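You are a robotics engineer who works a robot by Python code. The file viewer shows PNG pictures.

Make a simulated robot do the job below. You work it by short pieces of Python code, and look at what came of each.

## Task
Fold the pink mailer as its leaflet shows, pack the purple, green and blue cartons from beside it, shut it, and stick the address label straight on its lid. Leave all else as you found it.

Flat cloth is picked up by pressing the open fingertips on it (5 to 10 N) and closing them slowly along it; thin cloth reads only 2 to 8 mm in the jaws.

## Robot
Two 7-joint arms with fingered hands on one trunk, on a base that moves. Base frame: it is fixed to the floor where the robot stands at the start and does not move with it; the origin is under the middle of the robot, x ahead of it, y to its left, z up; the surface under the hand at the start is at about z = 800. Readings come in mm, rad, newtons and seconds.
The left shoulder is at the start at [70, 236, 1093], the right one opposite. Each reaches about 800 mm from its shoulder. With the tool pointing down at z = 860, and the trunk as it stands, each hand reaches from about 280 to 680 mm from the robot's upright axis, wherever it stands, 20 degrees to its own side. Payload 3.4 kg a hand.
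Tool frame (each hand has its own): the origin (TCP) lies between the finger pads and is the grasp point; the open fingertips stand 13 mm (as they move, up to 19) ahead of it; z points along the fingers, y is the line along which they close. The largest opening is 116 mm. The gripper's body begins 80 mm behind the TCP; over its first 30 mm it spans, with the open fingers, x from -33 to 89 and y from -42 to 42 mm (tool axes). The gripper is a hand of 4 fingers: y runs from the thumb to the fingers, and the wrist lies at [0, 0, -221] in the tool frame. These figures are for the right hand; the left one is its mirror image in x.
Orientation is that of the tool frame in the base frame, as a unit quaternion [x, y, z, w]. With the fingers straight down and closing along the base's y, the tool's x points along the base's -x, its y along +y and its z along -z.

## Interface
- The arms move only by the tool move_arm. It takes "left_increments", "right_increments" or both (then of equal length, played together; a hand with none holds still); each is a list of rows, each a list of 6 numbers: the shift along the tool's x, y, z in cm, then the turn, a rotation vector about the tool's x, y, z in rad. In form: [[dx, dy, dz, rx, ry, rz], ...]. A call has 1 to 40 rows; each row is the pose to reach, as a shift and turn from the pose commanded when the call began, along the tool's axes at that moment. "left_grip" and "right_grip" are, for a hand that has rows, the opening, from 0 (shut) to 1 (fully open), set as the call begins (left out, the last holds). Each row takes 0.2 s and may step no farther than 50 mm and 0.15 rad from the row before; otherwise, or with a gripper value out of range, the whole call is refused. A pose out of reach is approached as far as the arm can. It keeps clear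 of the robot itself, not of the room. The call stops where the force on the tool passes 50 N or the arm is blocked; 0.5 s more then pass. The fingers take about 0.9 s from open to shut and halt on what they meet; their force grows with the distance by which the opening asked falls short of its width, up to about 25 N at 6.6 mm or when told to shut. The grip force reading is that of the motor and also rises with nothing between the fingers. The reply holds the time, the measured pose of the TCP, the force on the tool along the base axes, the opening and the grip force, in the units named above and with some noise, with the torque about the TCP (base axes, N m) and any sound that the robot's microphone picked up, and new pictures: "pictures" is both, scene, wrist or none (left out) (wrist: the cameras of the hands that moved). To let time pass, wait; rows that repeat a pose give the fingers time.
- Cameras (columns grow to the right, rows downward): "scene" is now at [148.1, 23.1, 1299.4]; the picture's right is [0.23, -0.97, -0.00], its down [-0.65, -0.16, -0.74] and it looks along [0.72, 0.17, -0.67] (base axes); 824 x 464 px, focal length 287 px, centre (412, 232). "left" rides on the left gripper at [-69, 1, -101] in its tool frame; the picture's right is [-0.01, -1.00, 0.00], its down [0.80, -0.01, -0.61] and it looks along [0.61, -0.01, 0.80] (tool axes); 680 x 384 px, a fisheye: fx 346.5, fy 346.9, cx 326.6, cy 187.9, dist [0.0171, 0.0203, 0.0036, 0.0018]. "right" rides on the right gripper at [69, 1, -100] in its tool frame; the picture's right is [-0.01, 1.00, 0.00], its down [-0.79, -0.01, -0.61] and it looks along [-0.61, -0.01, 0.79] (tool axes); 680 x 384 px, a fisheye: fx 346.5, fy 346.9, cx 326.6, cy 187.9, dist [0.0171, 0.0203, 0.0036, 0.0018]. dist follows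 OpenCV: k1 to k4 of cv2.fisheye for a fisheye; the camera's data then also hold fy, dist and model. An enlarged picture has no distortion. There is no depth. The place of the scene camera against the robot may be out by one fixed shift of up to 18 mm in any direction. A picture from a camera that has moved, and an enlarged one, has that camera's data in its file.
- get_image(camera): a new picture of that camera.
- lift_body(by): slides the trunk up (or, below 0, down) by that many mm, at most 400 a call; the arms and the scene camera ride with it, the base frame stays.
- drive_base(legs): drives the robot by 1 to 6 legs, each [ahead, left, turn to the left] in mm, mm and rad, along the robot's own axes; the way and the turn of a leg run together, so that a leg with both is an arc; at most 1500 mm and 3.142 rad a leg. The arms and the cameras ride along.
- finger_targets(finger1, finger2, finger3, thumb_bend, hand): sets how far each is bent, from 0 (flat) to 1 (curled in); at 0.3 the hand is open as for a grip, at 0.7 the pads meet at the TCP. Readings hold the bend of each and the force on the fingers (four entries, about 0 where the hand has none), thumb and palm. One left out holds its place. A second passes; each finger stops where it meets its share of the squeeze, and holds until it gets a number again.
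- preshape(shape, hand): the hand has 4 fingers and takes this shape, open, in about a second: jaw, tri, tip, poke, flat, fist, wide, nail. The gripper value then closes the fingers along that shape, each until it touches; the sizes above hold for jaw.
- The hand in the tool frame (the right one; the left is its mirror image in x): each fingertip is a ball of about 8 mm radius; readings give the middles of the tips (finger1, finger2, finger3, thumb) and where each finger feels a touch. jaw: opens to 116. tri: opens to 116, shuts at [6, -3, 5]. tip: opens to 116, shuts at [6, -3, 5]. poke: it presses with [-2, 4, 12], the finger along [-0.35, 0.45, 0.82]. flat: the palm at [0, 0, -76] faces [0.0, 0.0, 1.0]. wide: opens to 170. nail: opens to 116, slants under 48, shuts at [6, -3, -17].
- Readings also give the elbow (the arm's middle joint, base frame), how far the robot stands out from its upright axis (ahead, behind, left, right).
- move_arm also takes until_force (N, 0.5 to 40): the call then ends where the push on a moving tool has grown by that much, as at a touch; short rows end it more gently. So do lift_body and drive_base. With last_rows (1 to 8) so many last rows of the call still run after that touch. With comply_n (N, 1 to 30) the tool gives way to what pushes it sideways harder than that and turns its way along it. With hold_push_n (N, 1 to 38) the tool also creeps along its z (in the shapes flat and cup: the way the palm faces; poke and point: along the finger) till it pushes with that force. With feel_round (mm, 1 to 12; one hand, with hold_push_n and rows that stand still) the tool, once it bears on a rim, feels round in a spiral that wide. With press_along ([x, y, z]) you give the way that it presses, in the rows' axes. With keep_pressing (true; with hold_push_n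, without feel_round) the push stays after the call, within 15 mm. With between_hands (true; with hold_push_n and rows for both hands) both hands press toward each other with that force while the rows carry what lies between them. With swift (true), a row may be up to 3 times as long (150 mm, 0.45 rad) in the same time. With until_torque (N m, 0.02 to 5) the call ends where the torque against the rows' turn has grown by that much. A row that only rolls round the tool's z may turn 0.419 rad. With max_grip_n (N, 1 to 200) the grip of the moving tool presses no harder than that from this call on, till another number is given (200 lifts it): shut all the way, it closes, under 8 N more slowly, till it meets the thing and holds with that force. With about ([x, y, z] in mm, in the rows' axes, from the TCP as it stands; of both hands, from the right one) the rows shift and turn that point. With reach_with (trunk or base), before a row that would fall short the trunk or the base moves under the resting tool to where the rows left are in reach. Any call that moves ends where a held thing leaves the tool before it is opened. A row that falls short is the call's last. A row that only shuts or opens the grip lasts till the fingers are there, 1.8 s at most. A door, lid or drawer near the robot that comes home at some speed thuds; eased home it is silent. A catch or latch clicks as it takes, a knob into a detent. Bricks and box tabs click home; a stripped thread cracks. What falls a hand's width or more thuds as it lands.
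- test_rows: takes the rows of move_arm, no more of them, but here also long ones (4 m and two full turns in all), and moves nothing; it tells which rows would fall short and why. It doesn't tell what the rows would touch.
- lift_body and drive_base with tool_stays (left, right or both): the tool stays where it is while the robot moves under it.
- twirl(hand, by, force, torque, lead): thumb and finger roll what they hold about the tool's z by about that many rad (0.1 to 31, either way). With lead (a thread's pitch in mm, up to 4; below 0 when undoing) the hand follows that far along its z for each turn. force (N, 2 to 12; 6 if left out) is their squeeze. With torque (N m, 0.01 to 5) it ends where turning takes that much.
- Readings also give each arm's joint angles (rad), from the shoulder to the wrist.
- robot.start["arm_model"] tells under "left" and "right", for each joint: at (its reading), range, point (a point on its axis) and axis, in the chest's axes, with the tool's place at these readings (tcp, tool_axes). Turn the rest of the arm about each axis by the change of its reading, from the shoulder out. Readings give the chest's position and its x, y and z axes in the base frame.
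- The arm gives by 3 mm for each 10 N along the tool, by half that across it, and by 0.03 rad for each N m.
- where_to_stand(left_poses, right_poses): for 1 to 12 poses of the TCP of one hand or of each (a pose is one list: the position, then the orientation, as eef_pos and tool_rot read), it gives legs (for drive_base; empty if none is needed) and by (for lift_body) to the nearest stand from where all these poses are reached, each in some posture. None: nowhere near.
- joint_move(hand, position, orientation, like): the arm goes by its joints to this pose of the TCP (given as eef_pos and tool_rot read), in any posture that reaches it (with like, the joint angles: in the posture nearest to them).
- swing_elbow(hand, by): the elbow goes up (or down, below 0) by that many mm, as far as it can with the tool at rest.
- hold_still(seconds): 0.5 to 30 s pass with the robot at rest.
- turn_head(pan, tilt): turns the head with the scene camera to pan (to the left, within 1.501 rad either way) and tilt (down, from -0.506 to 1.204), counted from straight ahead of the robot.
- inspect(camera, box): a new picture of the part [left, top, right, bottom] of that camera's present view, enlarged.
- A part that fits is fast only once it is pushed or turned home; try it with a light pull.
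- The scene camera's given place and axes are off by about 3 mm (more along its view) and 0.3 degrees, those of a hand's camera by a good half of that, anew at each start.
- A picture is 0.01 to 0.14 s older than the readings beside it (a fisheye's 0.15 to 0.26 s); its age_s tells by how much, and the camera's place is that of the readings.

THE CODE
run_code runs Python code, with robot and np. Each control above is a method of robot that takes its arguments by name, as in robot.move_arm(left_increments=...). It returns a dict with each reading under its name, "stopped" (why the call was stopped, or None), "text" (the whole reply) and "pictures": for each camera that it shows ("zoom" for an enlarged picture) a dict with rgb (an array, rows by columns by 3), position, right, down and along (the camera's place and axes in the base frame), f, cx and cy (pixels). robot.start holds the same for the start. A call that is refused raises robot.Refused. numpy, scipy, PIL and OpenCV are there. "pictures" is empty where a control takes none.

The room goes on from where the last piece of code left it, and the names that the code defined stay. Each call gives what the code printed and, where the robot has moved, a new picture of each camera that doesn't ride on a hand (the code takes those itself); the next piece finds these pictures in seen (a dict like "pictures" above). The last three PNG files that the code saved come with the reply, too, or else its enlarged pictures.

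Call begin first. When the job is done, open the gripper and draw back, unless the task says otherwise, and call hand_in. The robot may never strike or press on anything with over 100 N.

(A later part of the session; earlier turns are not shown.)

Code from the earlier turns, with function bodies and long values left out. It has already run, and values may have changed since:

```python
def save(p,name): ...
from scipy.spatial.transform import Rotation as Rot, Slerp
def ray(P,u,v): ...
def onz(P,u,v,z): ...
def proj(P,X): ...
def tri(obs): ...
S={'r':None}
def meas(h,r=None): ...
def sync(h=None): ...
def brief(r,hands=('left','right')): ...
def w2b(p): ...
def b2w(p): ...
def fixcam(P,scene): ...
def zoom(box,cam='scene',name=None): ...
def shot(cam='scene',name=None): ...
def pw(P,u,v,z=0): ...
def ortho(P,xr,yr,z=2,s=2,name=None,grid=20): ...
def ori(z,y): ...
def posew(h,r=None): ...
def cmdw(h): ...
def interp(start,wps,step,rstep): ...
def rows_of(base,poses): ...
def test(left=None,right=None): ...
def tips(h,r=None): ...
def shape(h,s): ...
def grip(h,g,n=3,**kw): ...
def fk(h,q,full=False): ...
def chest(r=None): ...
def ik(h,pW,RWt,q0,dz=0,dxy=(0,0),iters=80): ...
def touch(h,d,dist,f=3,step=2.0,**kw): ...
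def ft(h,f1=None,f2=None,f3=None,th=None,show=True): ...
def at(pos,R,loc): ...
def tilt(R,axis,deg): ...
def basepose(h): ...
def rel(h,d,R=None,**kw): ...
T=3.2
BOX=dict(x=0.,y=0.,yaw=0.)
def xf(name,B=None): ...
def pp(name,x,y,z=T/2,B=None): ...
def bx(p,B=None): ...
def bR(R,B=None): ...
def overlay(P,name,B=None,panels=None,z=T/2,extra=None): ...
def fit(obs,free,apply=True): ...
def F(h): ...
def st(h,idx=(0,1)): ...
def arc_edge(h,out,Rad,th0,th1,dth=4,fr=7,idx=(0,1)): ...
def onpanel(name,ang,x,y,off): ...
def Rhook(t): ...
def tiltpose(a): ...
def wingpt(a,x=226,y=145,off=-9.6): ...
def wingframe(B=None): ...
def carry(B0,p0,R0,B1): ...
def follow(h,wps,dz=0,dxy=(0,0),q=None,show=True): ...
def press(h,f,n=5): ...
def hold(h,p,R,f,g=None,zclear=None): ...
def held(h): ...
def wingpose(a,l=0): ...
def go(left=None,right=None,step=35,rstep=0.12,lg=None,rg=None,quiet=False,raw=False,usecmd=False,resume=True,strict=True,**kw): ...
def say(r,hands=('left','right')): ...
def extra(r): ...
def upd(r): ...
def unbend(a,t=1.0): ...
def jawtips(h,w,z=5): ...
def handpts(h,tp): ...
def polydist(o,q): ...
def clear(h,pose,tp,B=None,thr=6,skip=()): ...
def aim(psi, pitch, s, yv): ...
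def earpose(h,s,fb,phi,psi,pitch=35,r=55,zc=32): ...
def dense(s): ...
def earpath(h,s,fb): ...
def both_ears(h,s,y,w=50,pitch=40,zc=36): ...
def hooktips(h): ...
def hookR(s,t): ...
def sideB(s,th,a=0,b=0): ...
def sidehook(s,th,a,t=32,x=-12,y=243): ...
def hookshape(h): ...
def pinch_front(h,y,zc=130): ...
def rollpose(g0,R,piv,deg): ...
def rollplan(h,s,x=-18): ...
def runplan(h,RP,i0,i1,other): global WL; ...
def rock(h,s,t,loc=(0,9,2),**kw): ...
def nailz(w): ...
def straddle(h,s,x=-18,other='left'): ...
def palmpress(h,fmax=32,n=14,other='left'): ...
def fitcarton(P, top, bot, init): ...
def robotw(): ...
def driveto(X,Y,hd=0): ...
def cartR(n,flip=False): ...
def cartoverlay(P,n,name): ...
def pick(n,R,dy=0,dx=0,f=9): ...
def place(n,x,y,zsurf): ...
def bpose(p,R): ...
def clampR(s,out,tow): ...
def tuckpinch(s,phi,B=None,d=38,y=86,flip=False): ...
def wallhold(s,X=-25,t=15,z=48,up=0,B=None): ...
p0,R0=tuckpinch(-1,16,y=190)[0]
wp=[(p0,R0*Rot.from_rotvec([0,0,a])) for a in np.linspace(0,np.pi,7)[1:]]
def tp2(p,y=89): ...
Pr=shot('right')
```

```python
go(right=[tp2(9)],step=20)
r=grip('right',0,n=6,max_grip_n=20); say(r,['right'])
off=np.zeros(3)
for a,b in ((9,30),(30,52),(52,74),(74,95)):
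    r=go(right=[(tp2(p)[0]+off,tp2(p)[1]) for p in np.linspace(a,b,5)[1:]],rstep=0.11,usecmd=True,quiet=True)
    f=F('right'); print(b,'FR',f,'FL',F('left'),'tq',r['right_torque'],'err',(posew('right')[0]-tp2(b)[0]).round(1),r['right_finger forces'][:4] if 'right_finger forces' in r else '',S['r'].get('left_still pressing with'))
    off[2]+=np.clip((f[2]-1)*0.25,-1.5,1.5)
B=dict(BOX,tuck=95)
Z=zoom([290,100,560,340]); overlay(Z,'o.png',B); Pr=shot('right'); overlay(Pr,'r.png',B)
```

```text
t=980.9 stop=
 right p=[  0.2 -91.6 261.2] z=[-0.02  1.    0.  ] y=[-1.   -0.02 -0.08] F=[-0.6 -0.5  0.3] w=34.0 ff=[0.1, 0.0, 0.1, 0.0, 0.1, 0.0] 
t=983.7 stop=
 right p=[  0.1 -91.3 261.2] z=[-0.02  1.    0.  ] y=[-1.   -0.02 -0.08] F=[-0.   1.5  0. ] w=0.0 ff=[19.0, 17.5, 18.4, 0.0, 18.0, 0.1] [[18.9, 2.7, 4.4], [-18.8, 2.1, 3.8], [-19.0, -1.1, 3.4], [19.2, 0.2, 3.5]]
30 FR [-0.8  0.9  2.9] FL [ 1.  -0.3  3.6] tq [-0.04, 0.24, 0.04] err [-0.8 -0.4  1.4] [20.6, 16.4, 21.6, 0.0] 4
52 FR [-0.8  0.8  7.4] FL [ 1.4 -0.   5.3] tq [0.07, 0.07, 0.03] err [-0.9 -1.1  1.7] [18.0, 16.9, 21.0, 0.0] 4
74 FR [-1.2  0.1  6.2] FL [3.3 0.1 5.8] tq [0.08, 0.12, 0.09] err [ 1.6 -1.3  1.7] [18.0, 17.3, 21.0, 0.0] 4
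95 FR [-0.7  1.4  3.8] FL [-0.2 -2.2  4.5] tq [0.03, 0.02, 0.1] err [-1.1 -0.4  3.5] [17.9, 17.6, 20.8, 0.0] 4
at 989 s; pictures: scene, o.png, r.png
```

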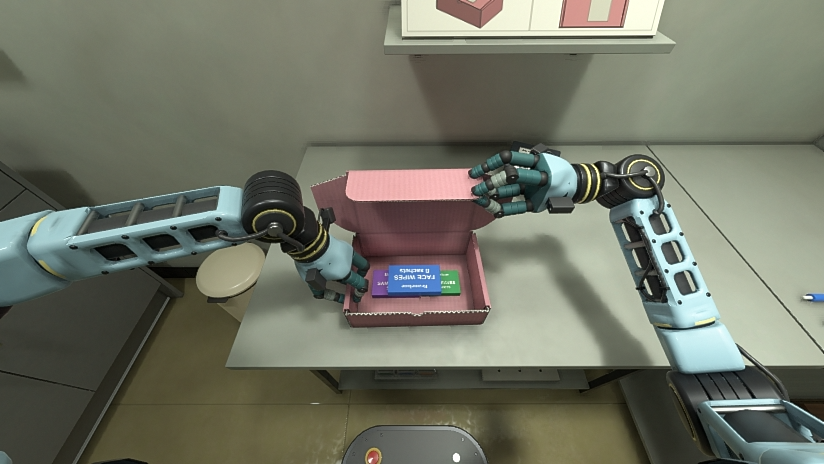

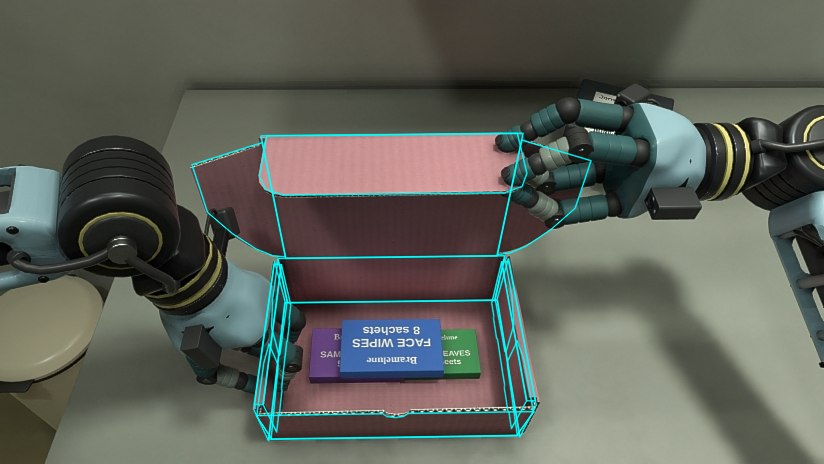

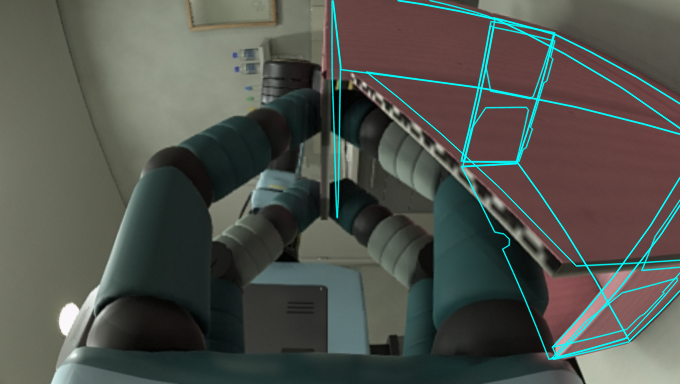

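```python
import time
r=go(right=[(tp2(p)[0]+off,tp2(p)[1]) for p in (99,103,107,109)],rstep=0.11,usecmd=True)
print('FL',F('left'),r['right_torque'])
t0=time.time()
for i in range(2):
    r=upd(robot.hold_still(seconds=30)); print(F('right'),F('left'),r['right_torque'],r['right_finger forces'],time.time()-t0)
B=dict(BOX,tuck=108)
Z=zoom([290,100,560,340]); overlay(Z,'o.png',B); Pr=shot('right'); overlay(Pr,'r.png',B)
```

```text
t=990.3 stop=
 right p=[-35.9 -93.2 216.2] z=[-0.03  1.    0.  ] y=[ 0.25  0.01 -0.97] F=[-1.9 -0.   2. ] w=0.0 ff=[21.9, 17.2, 21.3, 0.0, 16.8, 0.1] [[19.3, 2.7, 3.8], [-18.7, 1.9, 3.7], [-18.8, -0.9, 3.6], [18.2, -0.2, 3.9]]
FL [ 2.2 -0.6  5.6] [-0.07, 0.2, -0.02]
[-0.9  0.5  2. ] [ 1.1 -0.4  3.5] [-0.05, 0.12, -0.04] [20.6, 18.1, 20.6, 0.0, 17.1, 0.0] 53.04610753059387
[-0.8  0.7  0.9] [ 0.5 -0.9  2.7] [-0.01, 0.14, 0.0] [20.3, 18.0, 20.6, 0.0, 16.9, 0.0] 118.08798217773438
at 1050 s; pictures: scene, o.png, r.png
```

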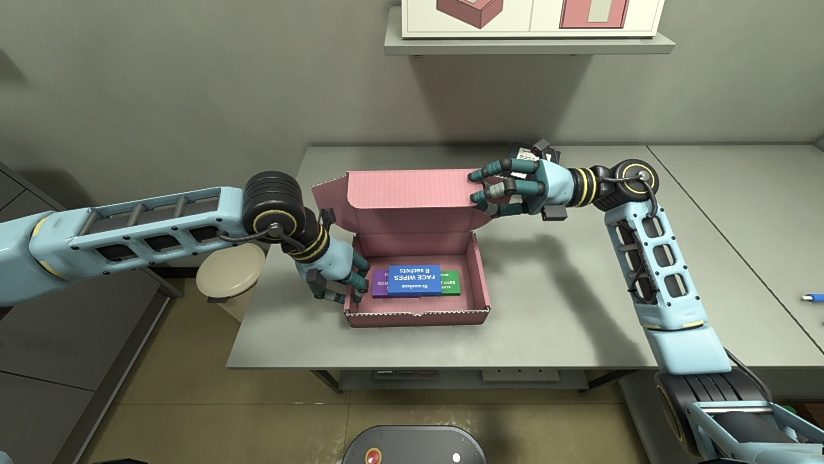

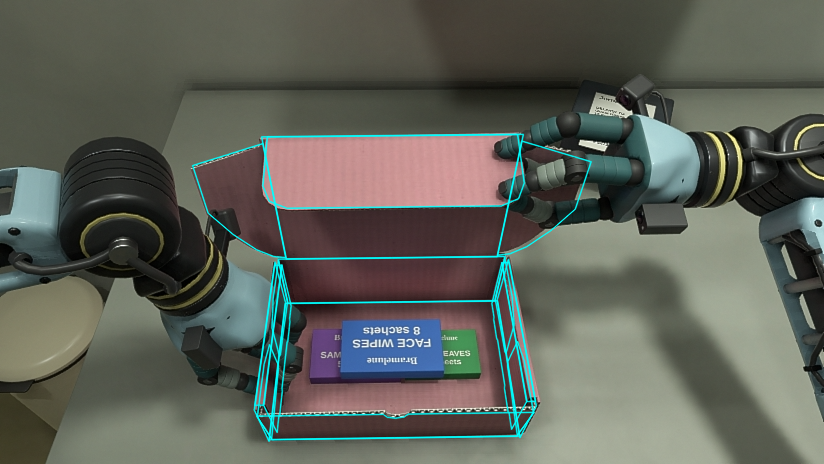

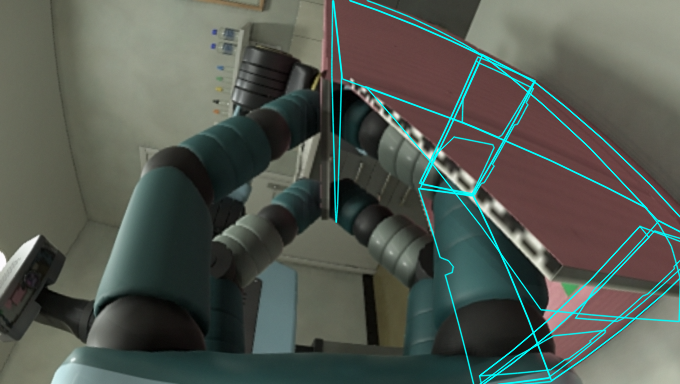

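```python
r=go(right=[(tp2(p)[0]+off,tp2(p)[1]) for p in (104,99,94,90)],rstep=0.11,usecmd=True); print(r['right_torque'])
grip('right',0.2,n=4)
go(right=[(tp2(88,y=200)[0]+off,tp2(88)[1])],step=20)
print('FL',F('left'),S['r'].get('left_still pressing with'))
B=dict(BOX,tuck=88)
Z=zoom([290,100,560,340]); overlay(Z,'o.png',B); Pr=shot('right'); overlay(Pr,'r.png',B)
```

```text
t=1051.5 stop=
 right p=[-35.2 -92.9 226.8] z=[-0.02  1.   -0.  ] y=[-0.07 -0.   -1.  ] F=[-0.8  0.5  0. ] w=0.0 ff=[18.8, 18.4, 19.7, 0.0, 16.5, 0.0] [[19.4, 1.9, 3.4], [-19.4, 2.0, 4.4], [-18.1, -1.0, 4.2], [17.7, -1.2, 3.7]]
[-0.01, 0.05, 0.06]
t=1055.8 stop=
 right p=[ -33.8 -201.7  229.4] z=[-0.02  1.   -0.  ] y=[-0.11 -0.   -0.99] F=[-0.3  0.5  0.4] w=25.4 ff=[0.2, 0.1, 0.1, 0.2, 0.0, 0.0] 
FL [-0.1 -1.1  3.8] 4
at 1056 s; pictures: scene, o.png, r.png
```

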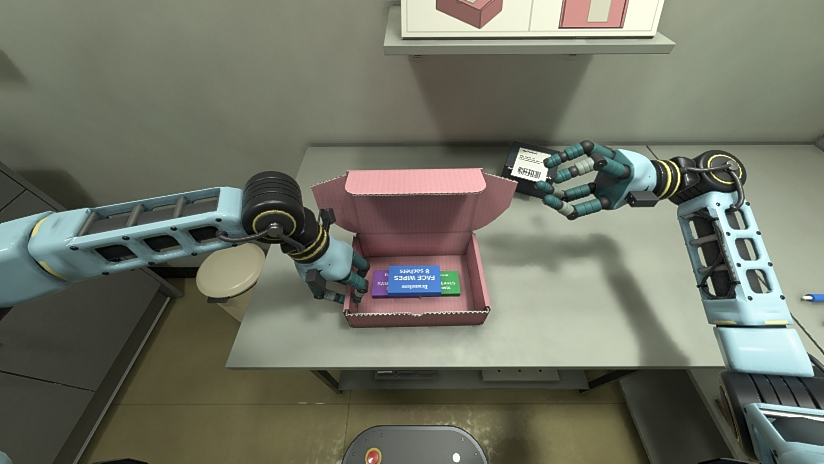

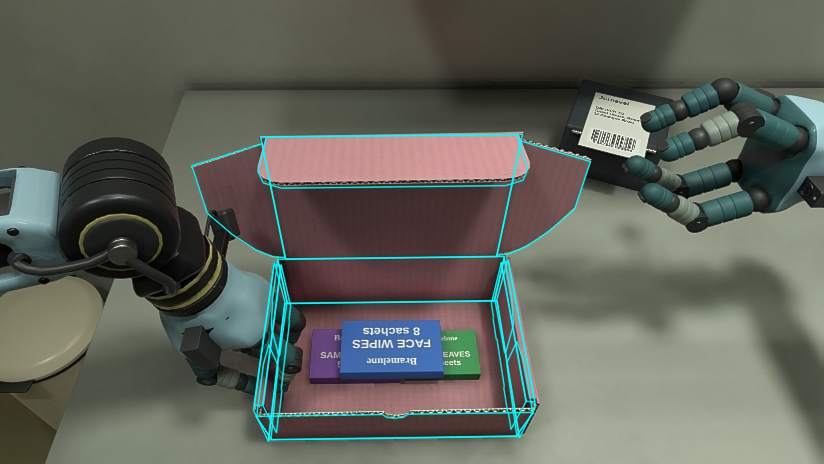

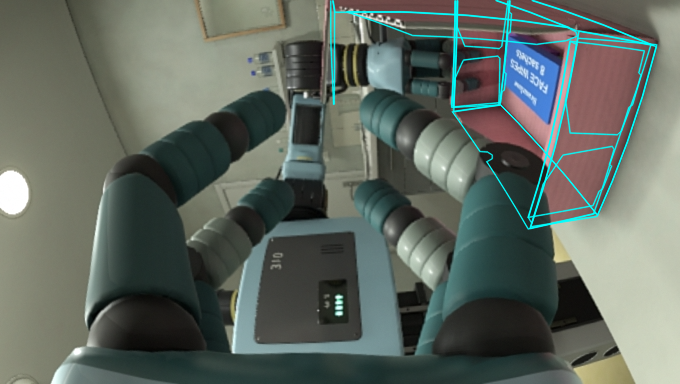

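```python
BOX['tuck']=83
def tuckpush(phi,w=50,d=54,y=88,lift=0,rh=None):
    rh=rh if rh is not None else 85+(phi-83)*0.55
    R=tp2(rh)[1]; B=dict(BOX,tuck=phi)
    c=pp('tuck',296.6+d,-y,T/2-9.6-lift,B)
    return at(c,R,[19,-(w/2+8),5]),B
for phi in (83,100,115,130,140):
    ps,B=tuckpush(phi); print(phi,ps[0].round(),clear('right',ps,jawtips('right',50),B,thr=8))
ps,B=tuckpush(83,lift=12); print(clear('right',ps,jawtips('right',50),B,thr=8))
t=test(right=[tuckpush(83,lift=12,y=190)[0],tuckpush(83,lift=12)[0]]+[tuckpush(p)[0] for p in range(83,141,4)])
```

```text
83 [-71. -93. 212.] tuck/tip3:0 tuck/dist3:2 wingR/cam:6
100 [-70. -93. 193.] tuck/tip3:-0 tuck/dist3:2 wingR/cam:5
115 [-64. -93. 176.] tuck/tip3:0 tuck/dist3:2 wingR/cam:6
130 [-55. -93. 161.] tuck/tip3:0 tuck/dist3:2 wingR/knuckle0:4 wingR/cam:5 wingR/prox0:7
140 [-46. -93. 152.] lid/dist0:-0 lid/tip0:3 tuck/tip3:0 tuck/dist3:2 wingR/knuckle0:-9 wingR/prox0:-6 wingR/dist0:-5

every row is in reach
right fingertips at the last pose, as now bent (base frame): [[613.0, 64.0, 941.0], [580.0, 53.0, 927.0], [565.0, 49.0, 964.0], [599.0, 60.0, 978.0]]
at 1056 s; pictures: scene
```

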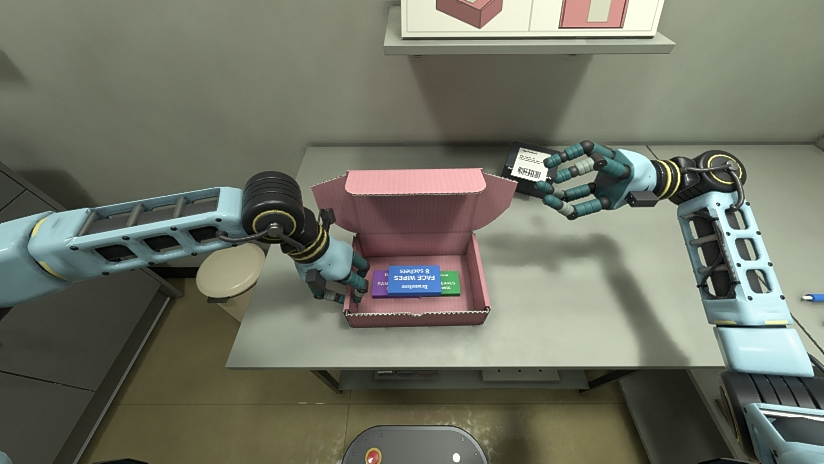

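```python
def tpu(phi,**k): return tuckpush(phi,rh=85+(phi-83)*0.3,**dict(dict(y=90,d=53),**k))
for phi in (83,110,135,142):
    ps,B=tpu(phi); print(phi,ps[0].round(),clear('right',ps,jawtips('right',50),B,thr=8))
go(right=[tpu(83,lift=14,y=190)[0]],rg=50/116)
go(right=[tpu(83,lift=14)[0]],step=25)
print(tips('right'),pp('tuck',296.6+53,-90,T/2-9.6-14))
r=go(right=[tpu(83,lift=5)[0]]+[tpu(p)[0] for p in range(83,112,4)],step=8,usecmd=True)
print('FL',F('left'))
B=dict(BOX,tuck=111)
Z=zoom([290,100,560,340]); overlay(Z,'o.png',B); Pr=shot('right'); overlay(Pr,'r.png',B)
```

```text
83 [-70. -95. 212.] tuck/tip3:-0 tuck/dist3:2 wingR/cam:8
110 [-70. -95. 184.] tuck/tip3:0 tuck/dist3:2 wingR/cam:7
135 [-58. -95. 159.] tuck/tip3:0 tuck/dist3:2 wingR/cam:7
142 [-53. -95. 153.] tuck/tip3:0 tuck/dist3:2 wingR/cam:8
t=1056.5 stop=
 right p=[ -65.5 -193.1  226.3] z=[-0.02  1.    0.  ] y=[-0.16 -0.   -0.99] F=[-0.1 -0.7  1. ] w=49.5 ff=[0.0, 0.0, 0.0, 0.0, 0.0, 0.0] 
t=1058.5 stop=
 right p=[-67.7 -96.  226. ] z=[-0.02  1.   -0.  ] y=[-0.16 -0.   -0.99] F=[-0.4 -0.4  0.3] w=49.7 ff=[0.1, 0.1, 0.1, 0.0, 0.0, 0.0] 
[[-54.9 -90.7 190.2]
 [-92.3 -93.2 196.2]
 [-80.7 -91.6 261.7]
 [-44.1 -91.5 255.6]] [-43.7 -89.4 255. ]
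t=1060.8 stop=
 right p=[-68.9 -95.3 182.3] z=[-0.02  1.    0.  ] y=[-0.02  0.   -1.  ] F=[-0.6  0.3  3.3] w=50.6 ff=[0.0, 0.0, 0.0, 0.0, 2.7, 0.0] [None, None, None, [19.7, -28.0, 4.5]]
FL [1.2 0.2 3.1]
at 1061 s; pictures: scene, o.png, r.png
```

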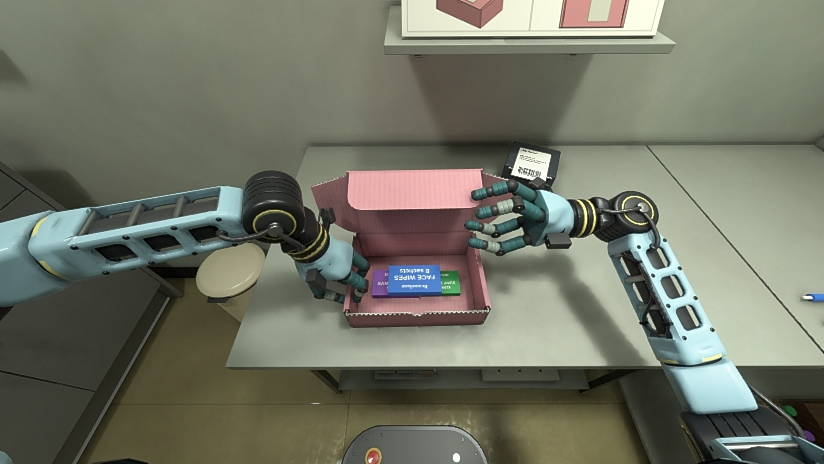

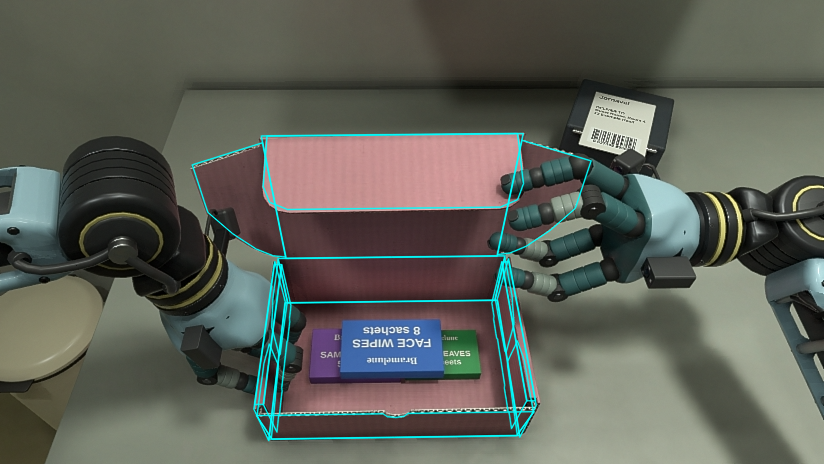

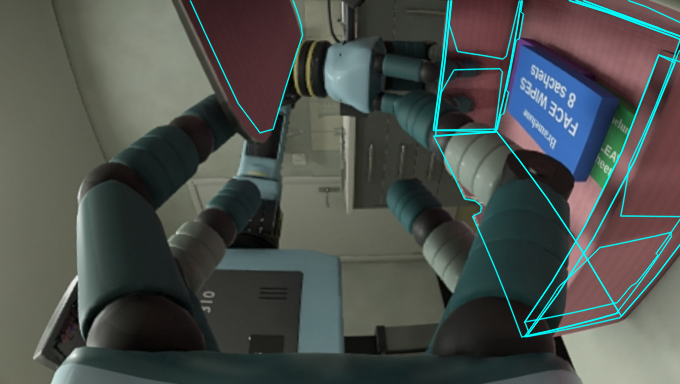

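```python
r=go(right=[tpu(p)[0] for p in range(115,136,4)],step=8,usecmd=True)
B=dict(BOX,tuck=135); Z=zoom([290,100,560,340]); overlay(Z,'o2.png',B)
r=upd(robot.hold_still(seconds=3)); print(F('right'),F('left'))
r=go(right=[tpu(p)[0] for p in range(131,82,-6)],step=10,usecmd=True)
B=dict(BOX,tuck=102)
Z=zoom([290,100,560,340]); overlay(Z,'o.png',B); Pr=shot('right'); overlay(Pr,'r.png',B)
```

```text
t=1062.7 stop=
 right p=[-58.6 -95.  160.7] z=[-0.02  1.    0.  ] y=[ 0.11  0.   -0.99] F=[-1.8 -0.1  5.4] w=51.3 ff=[0.1, 0.0, 0.0, 0.0, 5.0, 0.0] [None, None, None, [22.8, -29.1, 4.5]]
[-1.   0.   3.3] [ 0.3 -0.2  2.9]
t=1068.0 stop=
 right p=[-69.3 -96.  211. ] z=[-0.02  1.   -0.  ] y=[-0.16 -0.01 -0.99] F=[-0.3  0.3  0.1] w=49.4 ff=[0.0, 0.0, 0.0, 0.0, 0.0, 0.1]
at 1068 s; pictures: scene, o2.png, o.png, r.png
```

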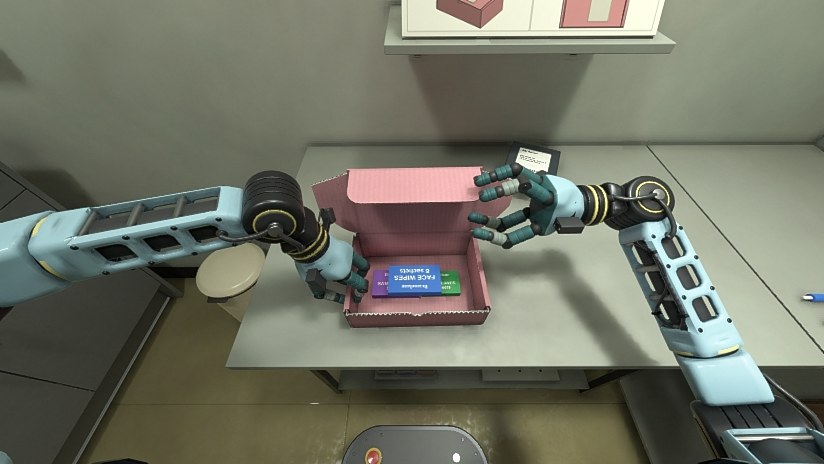

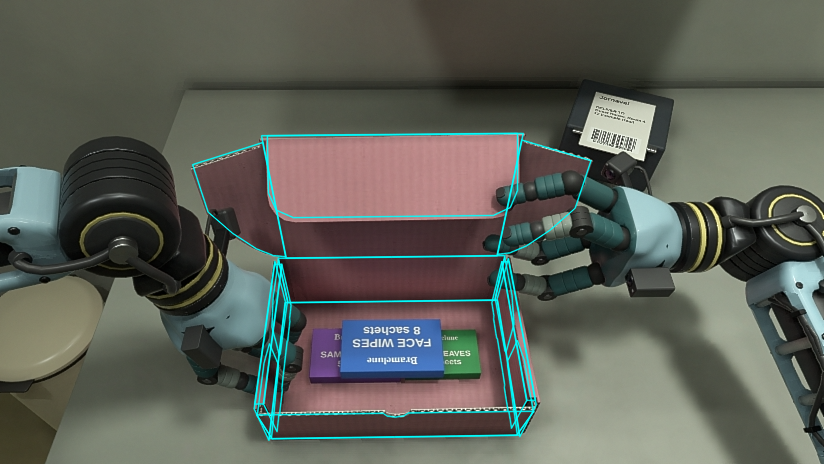

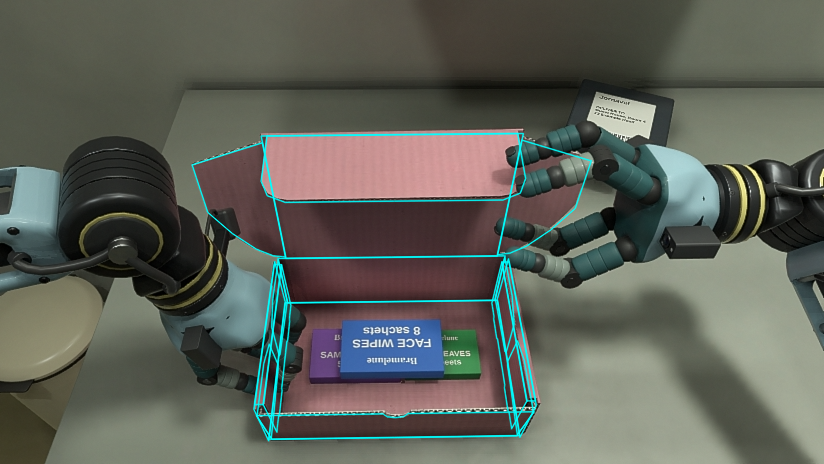

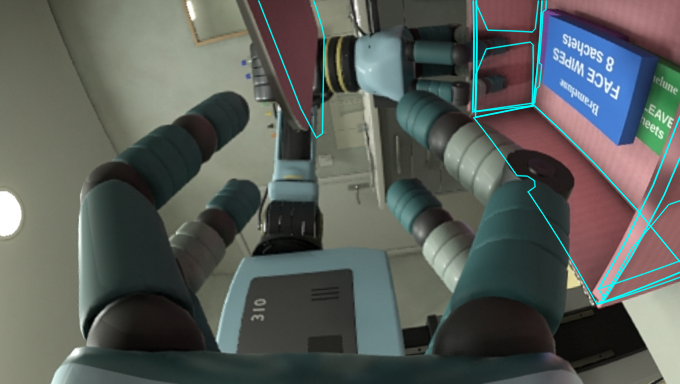

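```python
BOX.update(lid=-1,tuck=101)
def tp3(p,y=90,d=43): return tuckpinch(-1,p,flip=True,y=y,d=d)[0]
for rh in (90,95,101):
    ps=(tp3(101)[0],tp3(rh)[1]); print(rh,clear('right',ps,jawtips('right',24),BOX,thr=8))
go(right=[tpu(83,y=190)[0]],step=25)
go(right=[(tp3(101,y=190)[0],tp3(96)[1])],rg=24/116)
go(right=[(tp3(101,y=130)[0],tp3(96)[1])],step=25)
Pr=shot('right'); overlay(Pr,'r.png')
```

```text
90 tuck/tip3:6 tuck/tip1:7
95 wingR/knuckle0:7 wingR/palm:7 wingR/prox0:8
101 wingR/knuckle0:2 wingR/prox0:4 wingR/palm:4
t=1069.3 stop=
 right p=[ -63.8 -194.2  212.9] z=[-0.02  1.   -0.  ] y=[-0.18 -0.01 -0.98] F=[-0.8 -0.4 -0.2] w=49.4 ff=[0.0, 0.0, 0.0, 0.0, 0.0, 0.0] 
t=1070.2 stop=
 right p=[ -34.2 -194.3  216.7] z=[-0.02  1.    0.  ] y=[ 0.01  0.   -1.  ] F=[ 0.1  0.2 -0.9] w=22.7 ff=[0.1, 0.0, 0.1, 0.0, 0.0, 0.0] 
t=1071.3 stop=
 right p=[ -34.7 -133.4  216.7] z=[-0.02  1.    0.  ] y=[ 0.01  0.   -1.  ] F=[-0.   0.9  0.1] w=23.8 ff=[0.0, 0.0, 0.0, 0.1, 0.1, 0.1]
at 1071 s; pictures: scene, r.png
```

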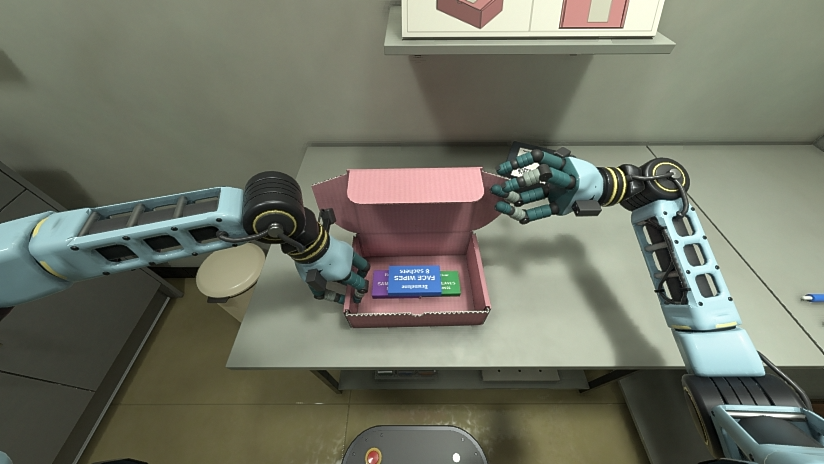

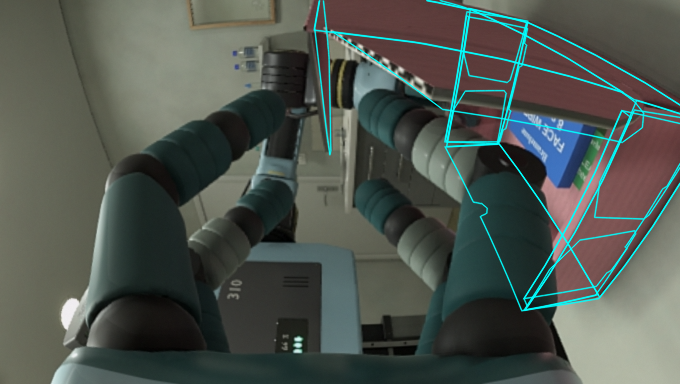

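```python
go(right=[(tp3(100)[0],tp3(97)[1])],step=15)
r=grip('right',0,n=6,max_grip_n=20); say(r,['right'])
off=np.zeros(3)
for a,b in ((98,78),(78,58),(58,36)):
    r=go(right=[(tp3(p)[0]+off,tp3(p)[1]) for p in np.linspace(a,b,5)[1:]],rstep=0.11,usecmd=True,quiet=True)
    f=F('right'); print(b,'FR',f,'FL',F('left'),'tq',r['right_torque'],'err',(posew('right')[0]-tp3(b)[0]).round(1),S['r'].get('left_still pressing with'))
    off[2]+=np.clip((f[2]-1)*0.25,-1.5,1.5)
r=go(right=[(tp3(p)[0]+off,tp3(p)[1]) for p in np.linspace(36,64,6)[1:]],rstep=0.11,usecmd=True); print(r['right_torque'])
grip('right',0.25,n=4)
go(right=[(tp3(64,y=200)[0]+off,tp3(64)[1])],step=20)
B=dict(BOX,tuck=64)
Z=zoom([290,100,560,340]); overlay(Z,'o.png',B); Pr=shot('right'); overlay(Pr,'r.png',B)
```

```text
t=1072.4 stop=
 right p=[-39.6 -94.8 218. ] z=[-0.03  1.   -0.  ] y=[ 0.03 -0.   -1.  ] F=[-0.3 -0.3 -0.4] w=23.8 ff=[0.0, 0.0, 0.1, 0.0, 0.0, 0.0] 
t=1074.5 stop=
 right p=[-38.2 -93.5 217.3] z=[-0.03  1.   -0.  ] y=[ 0.03 -0.   -1.  ] F=[-0.3  2.4  0. ] w=3.9 ff=[17.3, 15.8, 16.2, 0.1, 17.5, 0.1] [[18.5, -0.7, 4.0], [-19.2, 2.7, 2.7], [-18.4, -0.2, 2.1], [19.7, -3.5, 3.4]]
78 FR [-1.2  0.8 -0.1] FL [1.3 0.  4.5] tq [0.01, -0.04, -0.04] err [-1.7  1.2 -0.4] 4
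58 FR [ 0.7  1.7 -1.5] FL [-0.1 -1.7  4.1] tq [-0.01, -0.1, -0.01] err [-1.3 -0.8 -0.5] 4
36 FR [ 0.5 -0.7  2.3] FL [ 1.4 -0.9  4.4] tq [0.01, -0.23, -0.04] err [-1.8 -2.4 -0.2] 4
t=1079.8 stop=
 right p=[-31.8 -93.  243.2] z=[-0.02  1.    0.  ] y=[-0.52 -0.01 -0.85] F=[-0.7 -1.   0.7] w=3.1 ff=[19.1, 16.9, 17.9, 0.0, 18.7, 0.0] [[17.1, -0.7, 4.2], [-19.3, 3.4, 3.1], [-18.5, -1.6, 3.7], [19.2, -4.2, 4.3]]
[-0.01, -0.01, -0.01]
t=1083.6 stop=
 right p=[ -30.  -204.3  243. ] z=[-0.03  1.   -0.  ] y=[-0.52 -0.02 -0.85] F=[-0.9 -0.6 -0.4] w=27.9 ff=[0.0, 0.0, 0.0, 0.0, 0.0, 0.0]
at 1084 s; pictures: scene, o.png, r.png
```

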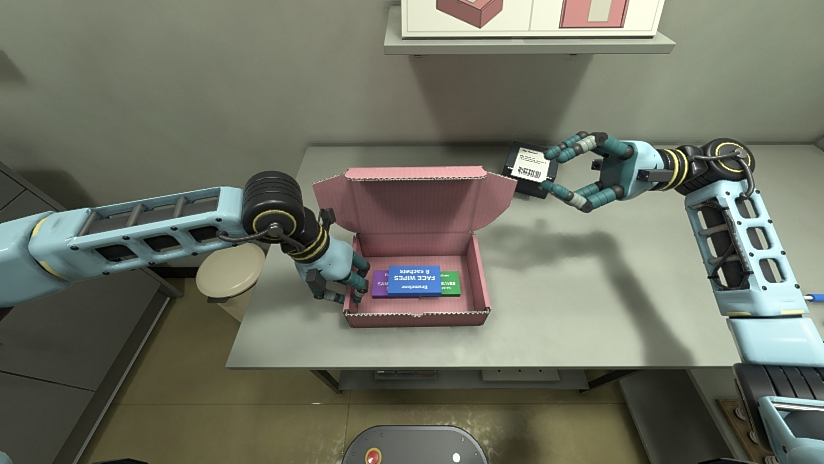

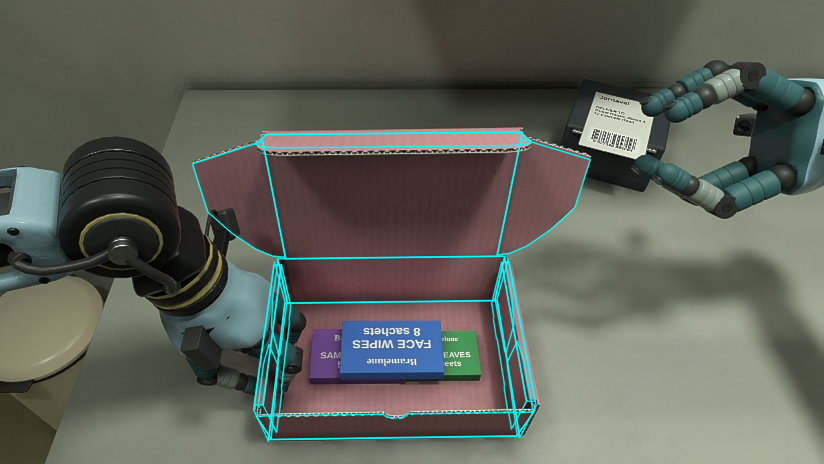

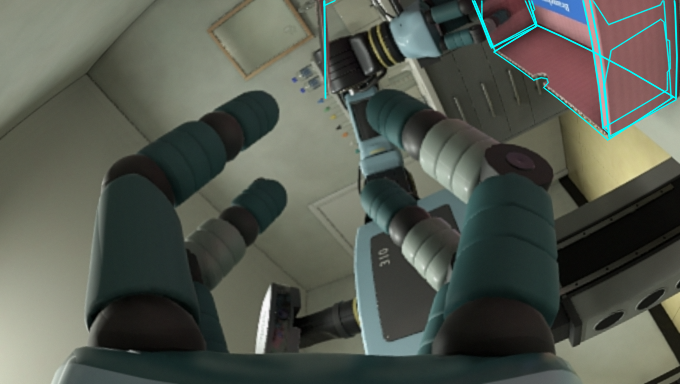

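```python
BOX.update(lid=-2,tuck=67)
def wingpush(s,phi,w=90,d=42,lx=200,lift=0,pitch=45,psi=90,B0=None):
    n='wingL' if s>0 else 'wingR'; B=dict(B0 or BOX); B[n]=phi
    R=aim(psi,pitch,s,'-x')
    c=pp(n,lx,s*(106.7+d),T/2-9.6-lift,B)
    return at(c,R,[19*s,-(w/2+8),5]),B
for phi in (0,30,60,90,110,120,130):
    ps,B=wingpush(-1,phi); print(phi,ps[0].round(),clear('right',ps,jawtips('right',90),B,thr=8))
ps,B=wingpush(-1,0,lift=12); print(clear('right',ps,jawtips('right',90),B,thr=8))
pre=(ps[0]+np.array([0,-70,70]),ps[1])
t=test(right=[pre,ps]+[wingpush(-1,p)[0] for p in range(0,131,10)])
```

```text
0 [ -44. -165.  114.] wingR/tip2:0 wingR/dist2:0 wingR/knuckle2:5
30 [ -66. -165.  116.] wingR/tip2:-0 wingR/dist2:2
60 [ -85. -153.  119.] wingR/tip2:0 wingR/dist2:4
90 [ -96. -134.  120.] wingR/tip2:0 wingR/dist2:4
110 [ -97. -119.  120.] wingR/tip2:0 wingR/dist2:4
120 [ -95. -112.  120.] wingR/tip2:0 wingR/dist2:4
130 [ -93. -105.  119.] wingR/tip2:0 wingR/dist2:3

every row is in reach
right fingertips at the last pose, as now bent (base frame): [[534.0, 10.0, 903.0], [525.0, 35.0, 930.0], [566.0, 50.0, 929.0], [576.0, 26.0, 903.0]]
at 1084 s; pictures: scene
```

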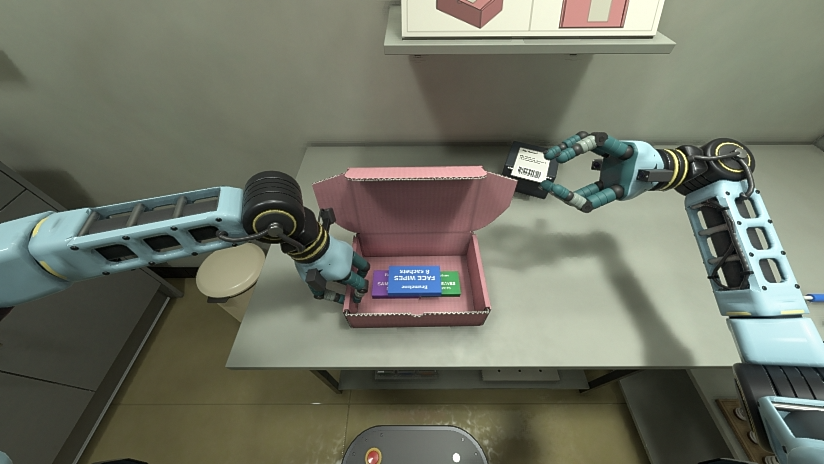

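```python
W_=78
def wp_(s,p,**k): return wingpush(s,p,**dict(dict(w=W_),**k))[0]
print([clear('right',wp_(-1,p),jawtips('right',W_),dict(BOX,wingR=p),thr=5) for p in (0,60,120,130)])
ps=wp_(-1,0,lift=12)
go(right=[(ps[0]+np.array([0,-70,70]),ps[1])],rg=W_/116)
go(right=[ps],step=25)
print(tips('right'),pp('wingR',200,-148.7,T/2-21.6), b2w(np.array(S['r']['right_elbow'])))
r=go(right=[wp_(-1,0,lift=5)]+[wp_(-1,p) for p in range(0,71,7)],step=8,usecmd=True)
print('FL',F('left'))
B=dict(BOX,wingR=70)
Z=zoom([290,100,560,340]); overlay(Z,'o.png',B); Pr=shot('right'); overlay(Pr,'r.png',B)
```

```text
['wingR/tip2:0 wingR/dist2:1', 'wingR/tip2:0 wingR/dist2:4', 'wingR/tip2:0 wingR/dist2:3', 'wingR/tip2:0 wingR/dist2:3']
t=1086.4 stop=
 right p=[ -25.3 -235.   182.4] z=[-0.02  0.7  -0.71] y=[-1.   -0.02  0.  ] F=[ 0.3 -0.5  0.2] w=79.1 ff=[0.0, 0.0, 0.1, 0.0, 0.0, 0.1] 
t=1087.7 stop=
 right p=[ -26.7 -164.4  114.9] z=[-0.02  0.7  -0.71] y=[-1.   -0.02  0.  ] F=[0.1 0.2 0.4] w=79.1 ff=[0.0, 0.0, 0.0, 0.1, 0.0, 0.1] 
[[ -73.6 -175.8   97.2]
 [ -74.9 -148.5  124.9]
 [  19.4 -145.9  125.3]
 [  20.4 -172.5   98.1]] [  21.  -146.7  122.6] [-291.2 -450.2  202.1]
t=1090.5 stop=
 right p=[ -84.1 -147.8  119.6] z=[-0.02  0.71 -0.71] y=[-1.   -0.02  0.  ] F=[ 2.8 -1.2 -0.1] w=79.2 ff=[0.0, 0.0, 3.1, 0.1, 0.0, 0.1] [None, None, [-20.0, -42.3, 6.5], None]
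FL [-2.7  1.8  3.8]
at 1091 s; pictures: scene, o.png, r.png
```

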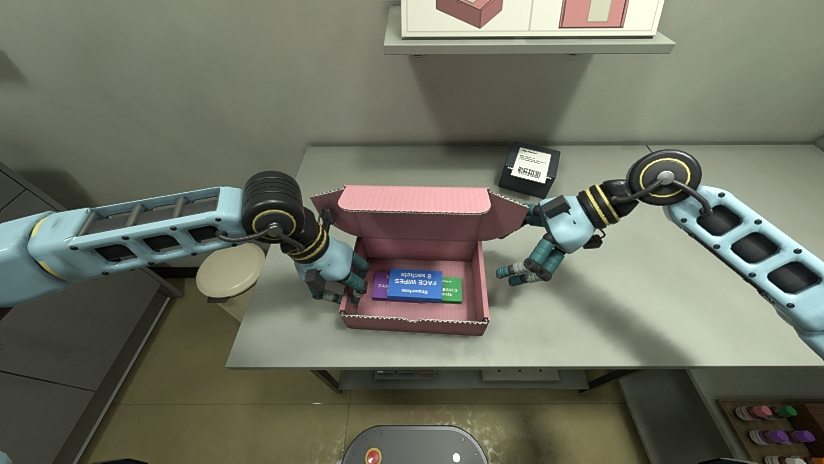

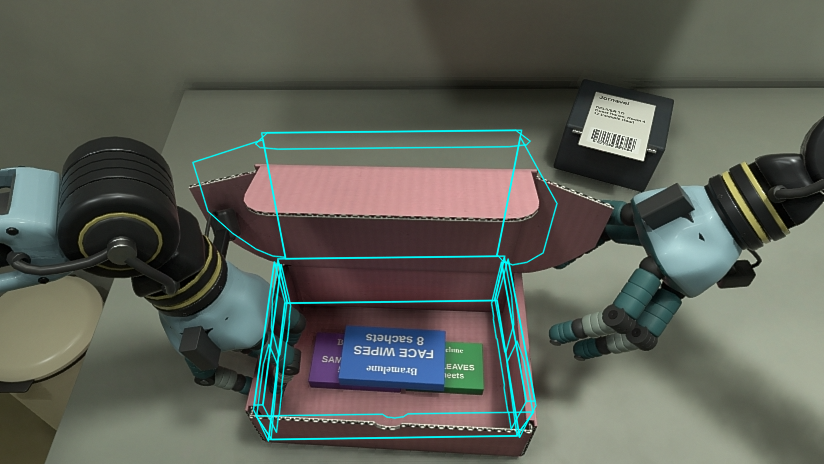

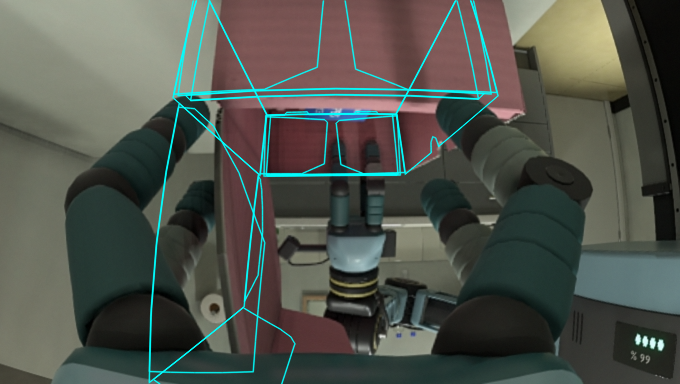

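```python
r=go(right=[wp_(-1,p) for p in range(60,-1,-12)]+[wp_(-1,0,lift=10)],step=12,usecmd=True)
ps=wp_(-1,0,lift=10); go(right=[(ps[0]+np.array([0,-70,70]),ps[1])],quiet=True)
print('FL',F('left'),S['r'].get('left_still pressing with'),S['r']['left_finger forces'])
Z=zoom([290,100,560,340],name='z0.png'); overlay(Z,'o.png')
```

```text
t=1092.4 stop=
 right p=[ -28.4 -164.2  113.6] z=[-0.02  0.71 -0.71] y=[-1.   -0.03  0.  ] F=[-0.3  0.2  0.2] w=79.0 ff=[0.0, 0.0, 0.0, 0.0, 0.0, 0.1] 
FL [-1.1  0.2  3.7] 4 [14.0, 14.6, 13.1, 0.1, 15.5, 0.2]
at 1093 s; pictures: scene, z0.png, o.png
```

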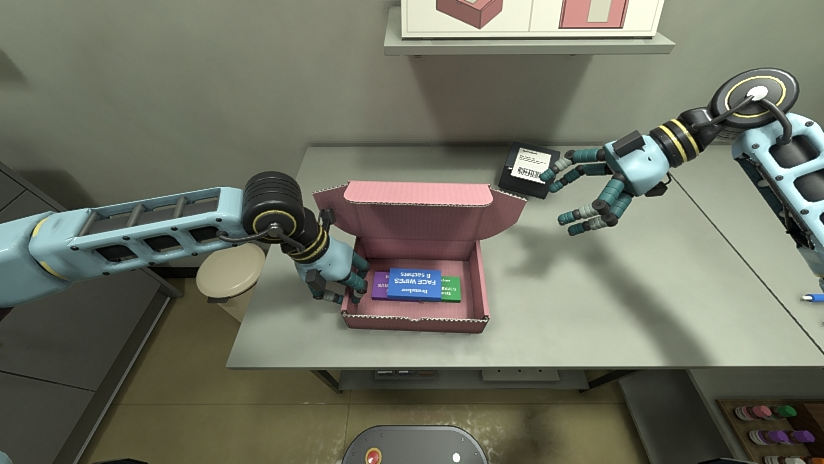

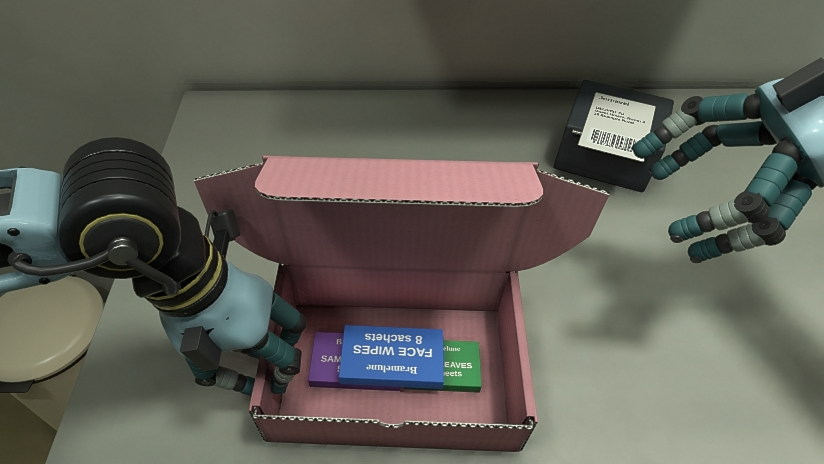

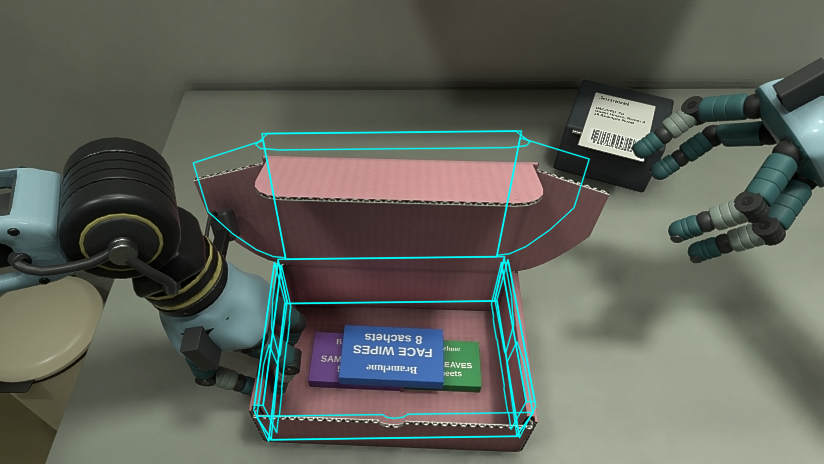

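```python
obs=[(Z,'lid',(296.6,106.7),(264,158)),(Z,'lid',(296.6,-106.7),(537,165)),(Z,'wingL',(268,170),(195,180)),(Z,'wingR',(268,-170),(608,194)),
(Z,'front',(-148.9,114.7),(253,415)),(Z,'front',(-148.9,-114.7),(533,426)),(Z,'base',(-76.1,114.7),(266,439)),(Z,'base',(-76.1,-114.7),(521,448)),(Z,'tuck',(363.3,82),(274,198)),(Z,'tuck',(363.3,-82),(521,204)),(Z,'back',(148.9,-106.7),(509,271))]
fit(obs,['x','y','yaw','lid','tuck','wingR','wingL','back'])
overlay(Z,'o.png')
def wingpinch(s,phi,pitch=45,d=38,lx=222,back=0,cam=-1,B0=None):
    n='wingL' if s>0 else 'wingR'; B=dict(B0 or BOX); B[n]=phi; Rm,t=xf(n,B); a=np.radians(pitch)
    R=ori(Rm@np.array([-np.sin(a),-s*np.cos(a),0]),Rm@np.array([0,0,-cam*1.]))
    return at(pp(n,lx,s*(106.7+d),T/2,B),R,[0,0,4+back]),B
for pitch,lx in ((45,222),(40,215),(35,215)):
  for phi in (5,45,90,110,120):
    ps,B=wingpinch(-1,phi,pitch,lx=lx); print(pitch,phi,ps[0].round(),(ps[0]+ps[1].apply([0,0,-221])).round(),clear('right',ps,jawtips('right',3),B,thr=8,skip=('wingR',)))
  t=test(right=[wingpinch(-1,5,pitch,lx=lx,back=60)[0]]+[wingpinch(-1,p,pitch,lx=lx)[0] for p in range(5,126,8)])
```

```text
{'x': -97.0, 'y': -3.2, 'yaw': -1.8, 'lid': 1.3, 'tuck': 67.7, 'wingR': 1.1, 'wingL': -1.5, 'back': 91.6} res mm [ 0.   0.4  0.9  0.5 -0.1 -0.   0.8 -0.2  0.8  0.6  0.   0.1  3.9  0.1 -5.   0.6  2.9 -0.4 -0.5  0.1 -3.7  0.4]
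45 5 [ -35. -153.  150.] [ -61. -308.  305.] 
45 45 [ -60. -140.  149.] [-182. -247.  299.] 
45 90 [ -71. -111.  148.] [-235. -106.  296.] tuck/cam2:4
45 110 [-68. -97. 148.] [-221.  -39.  297.] tuck/cam2:-5 tuck/palm:7
45 120 [-65. -91. 148.] [-205.   -8.  298.] lid/tip1:6 lid/dist1:8 tuck/cam2:-6 tuck/palm:-2
right hand would fall short: row 8, 9, 10, 11, 12, 13, 14, 15, 16, 17 (row 8: joint 4 at its end (1 is at the shoulder); short by 5.0 mm and 0.122 rad; another posture of the arm reaches the last pose; with reach_with the robot looks for a place from which the rows are in reach)
right fingertips at the last pose, as now bent (base frame): [[581.0, 101.0, 933.0], [605.0, 92.0, 961.0], [574.0, 3.0, 958.0], [551.0, 12.0, 930.0]]
40 5 [ -35. -153.  143.] [ -62. -321.  284.] 
40 45 [ -60. -140.  141.] [-190. -256.  277.] 
40 90 [ -71. -111.  141.] [-247. -105.  274.] 
40 110 [-68. -97. 141.] [-232.  -34.  275.] tuck/cam2:4
40 120 [-65. -90. 141.] [-216.   -1.  276.] lid/tip1:7 tuck/cam2:0
right hand would fall short: row 8, 9, 10, 11, 12, 13, 14, 15, 16, 17 (row 8: joint 4 at its end (1 is at the shoulder); short by 7.0 mm and 0.14 rad; another posture of the arm reaches the last pose; with reach_with the robot looks for a place from which the rows are in reach)
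right fingertips at the last pose, as now bent (base frame): [[582.0, 101.0, 925.0], [604.0, 93.0, 955.0], [574.0, 4.0, 952.0], [553.0, 12.0, 922.0]]
35 5 [ -35. -153.  142.] [ -62. -333.  268.] 
35 45 [ -60. -140.  141.] [-198. -264.  261.] 
35 90 [ -71. -111.  141.] [-258. -105.  258.] 
35 110 [-68. -97. 141.] [-242.  -29.  259.] 
35 120 [-65. -90. 141.] [-225.    5.  260.] tuck/cam2:8
right hand would fall short: row 8, 9, 10, 11, 12, 13, 14, 15, 16, 17 (row 8: joint 4 at its end (1 is at the shoulder); short by 8.0 mm and 0.157 rad; another posture of the arm reaches the last pose; with reach_with the robot looks for a place from which the rows are in reach)
right fingertips at the last pose, as now bent (base frame): [[584.0, 101.0, 924.0], [603.0, 93.0, 956.0], [572.0, 4.0, 953.0], [554.0, 12.0, 922.0]]
at 1093 s; pictures: scene, o.png
```

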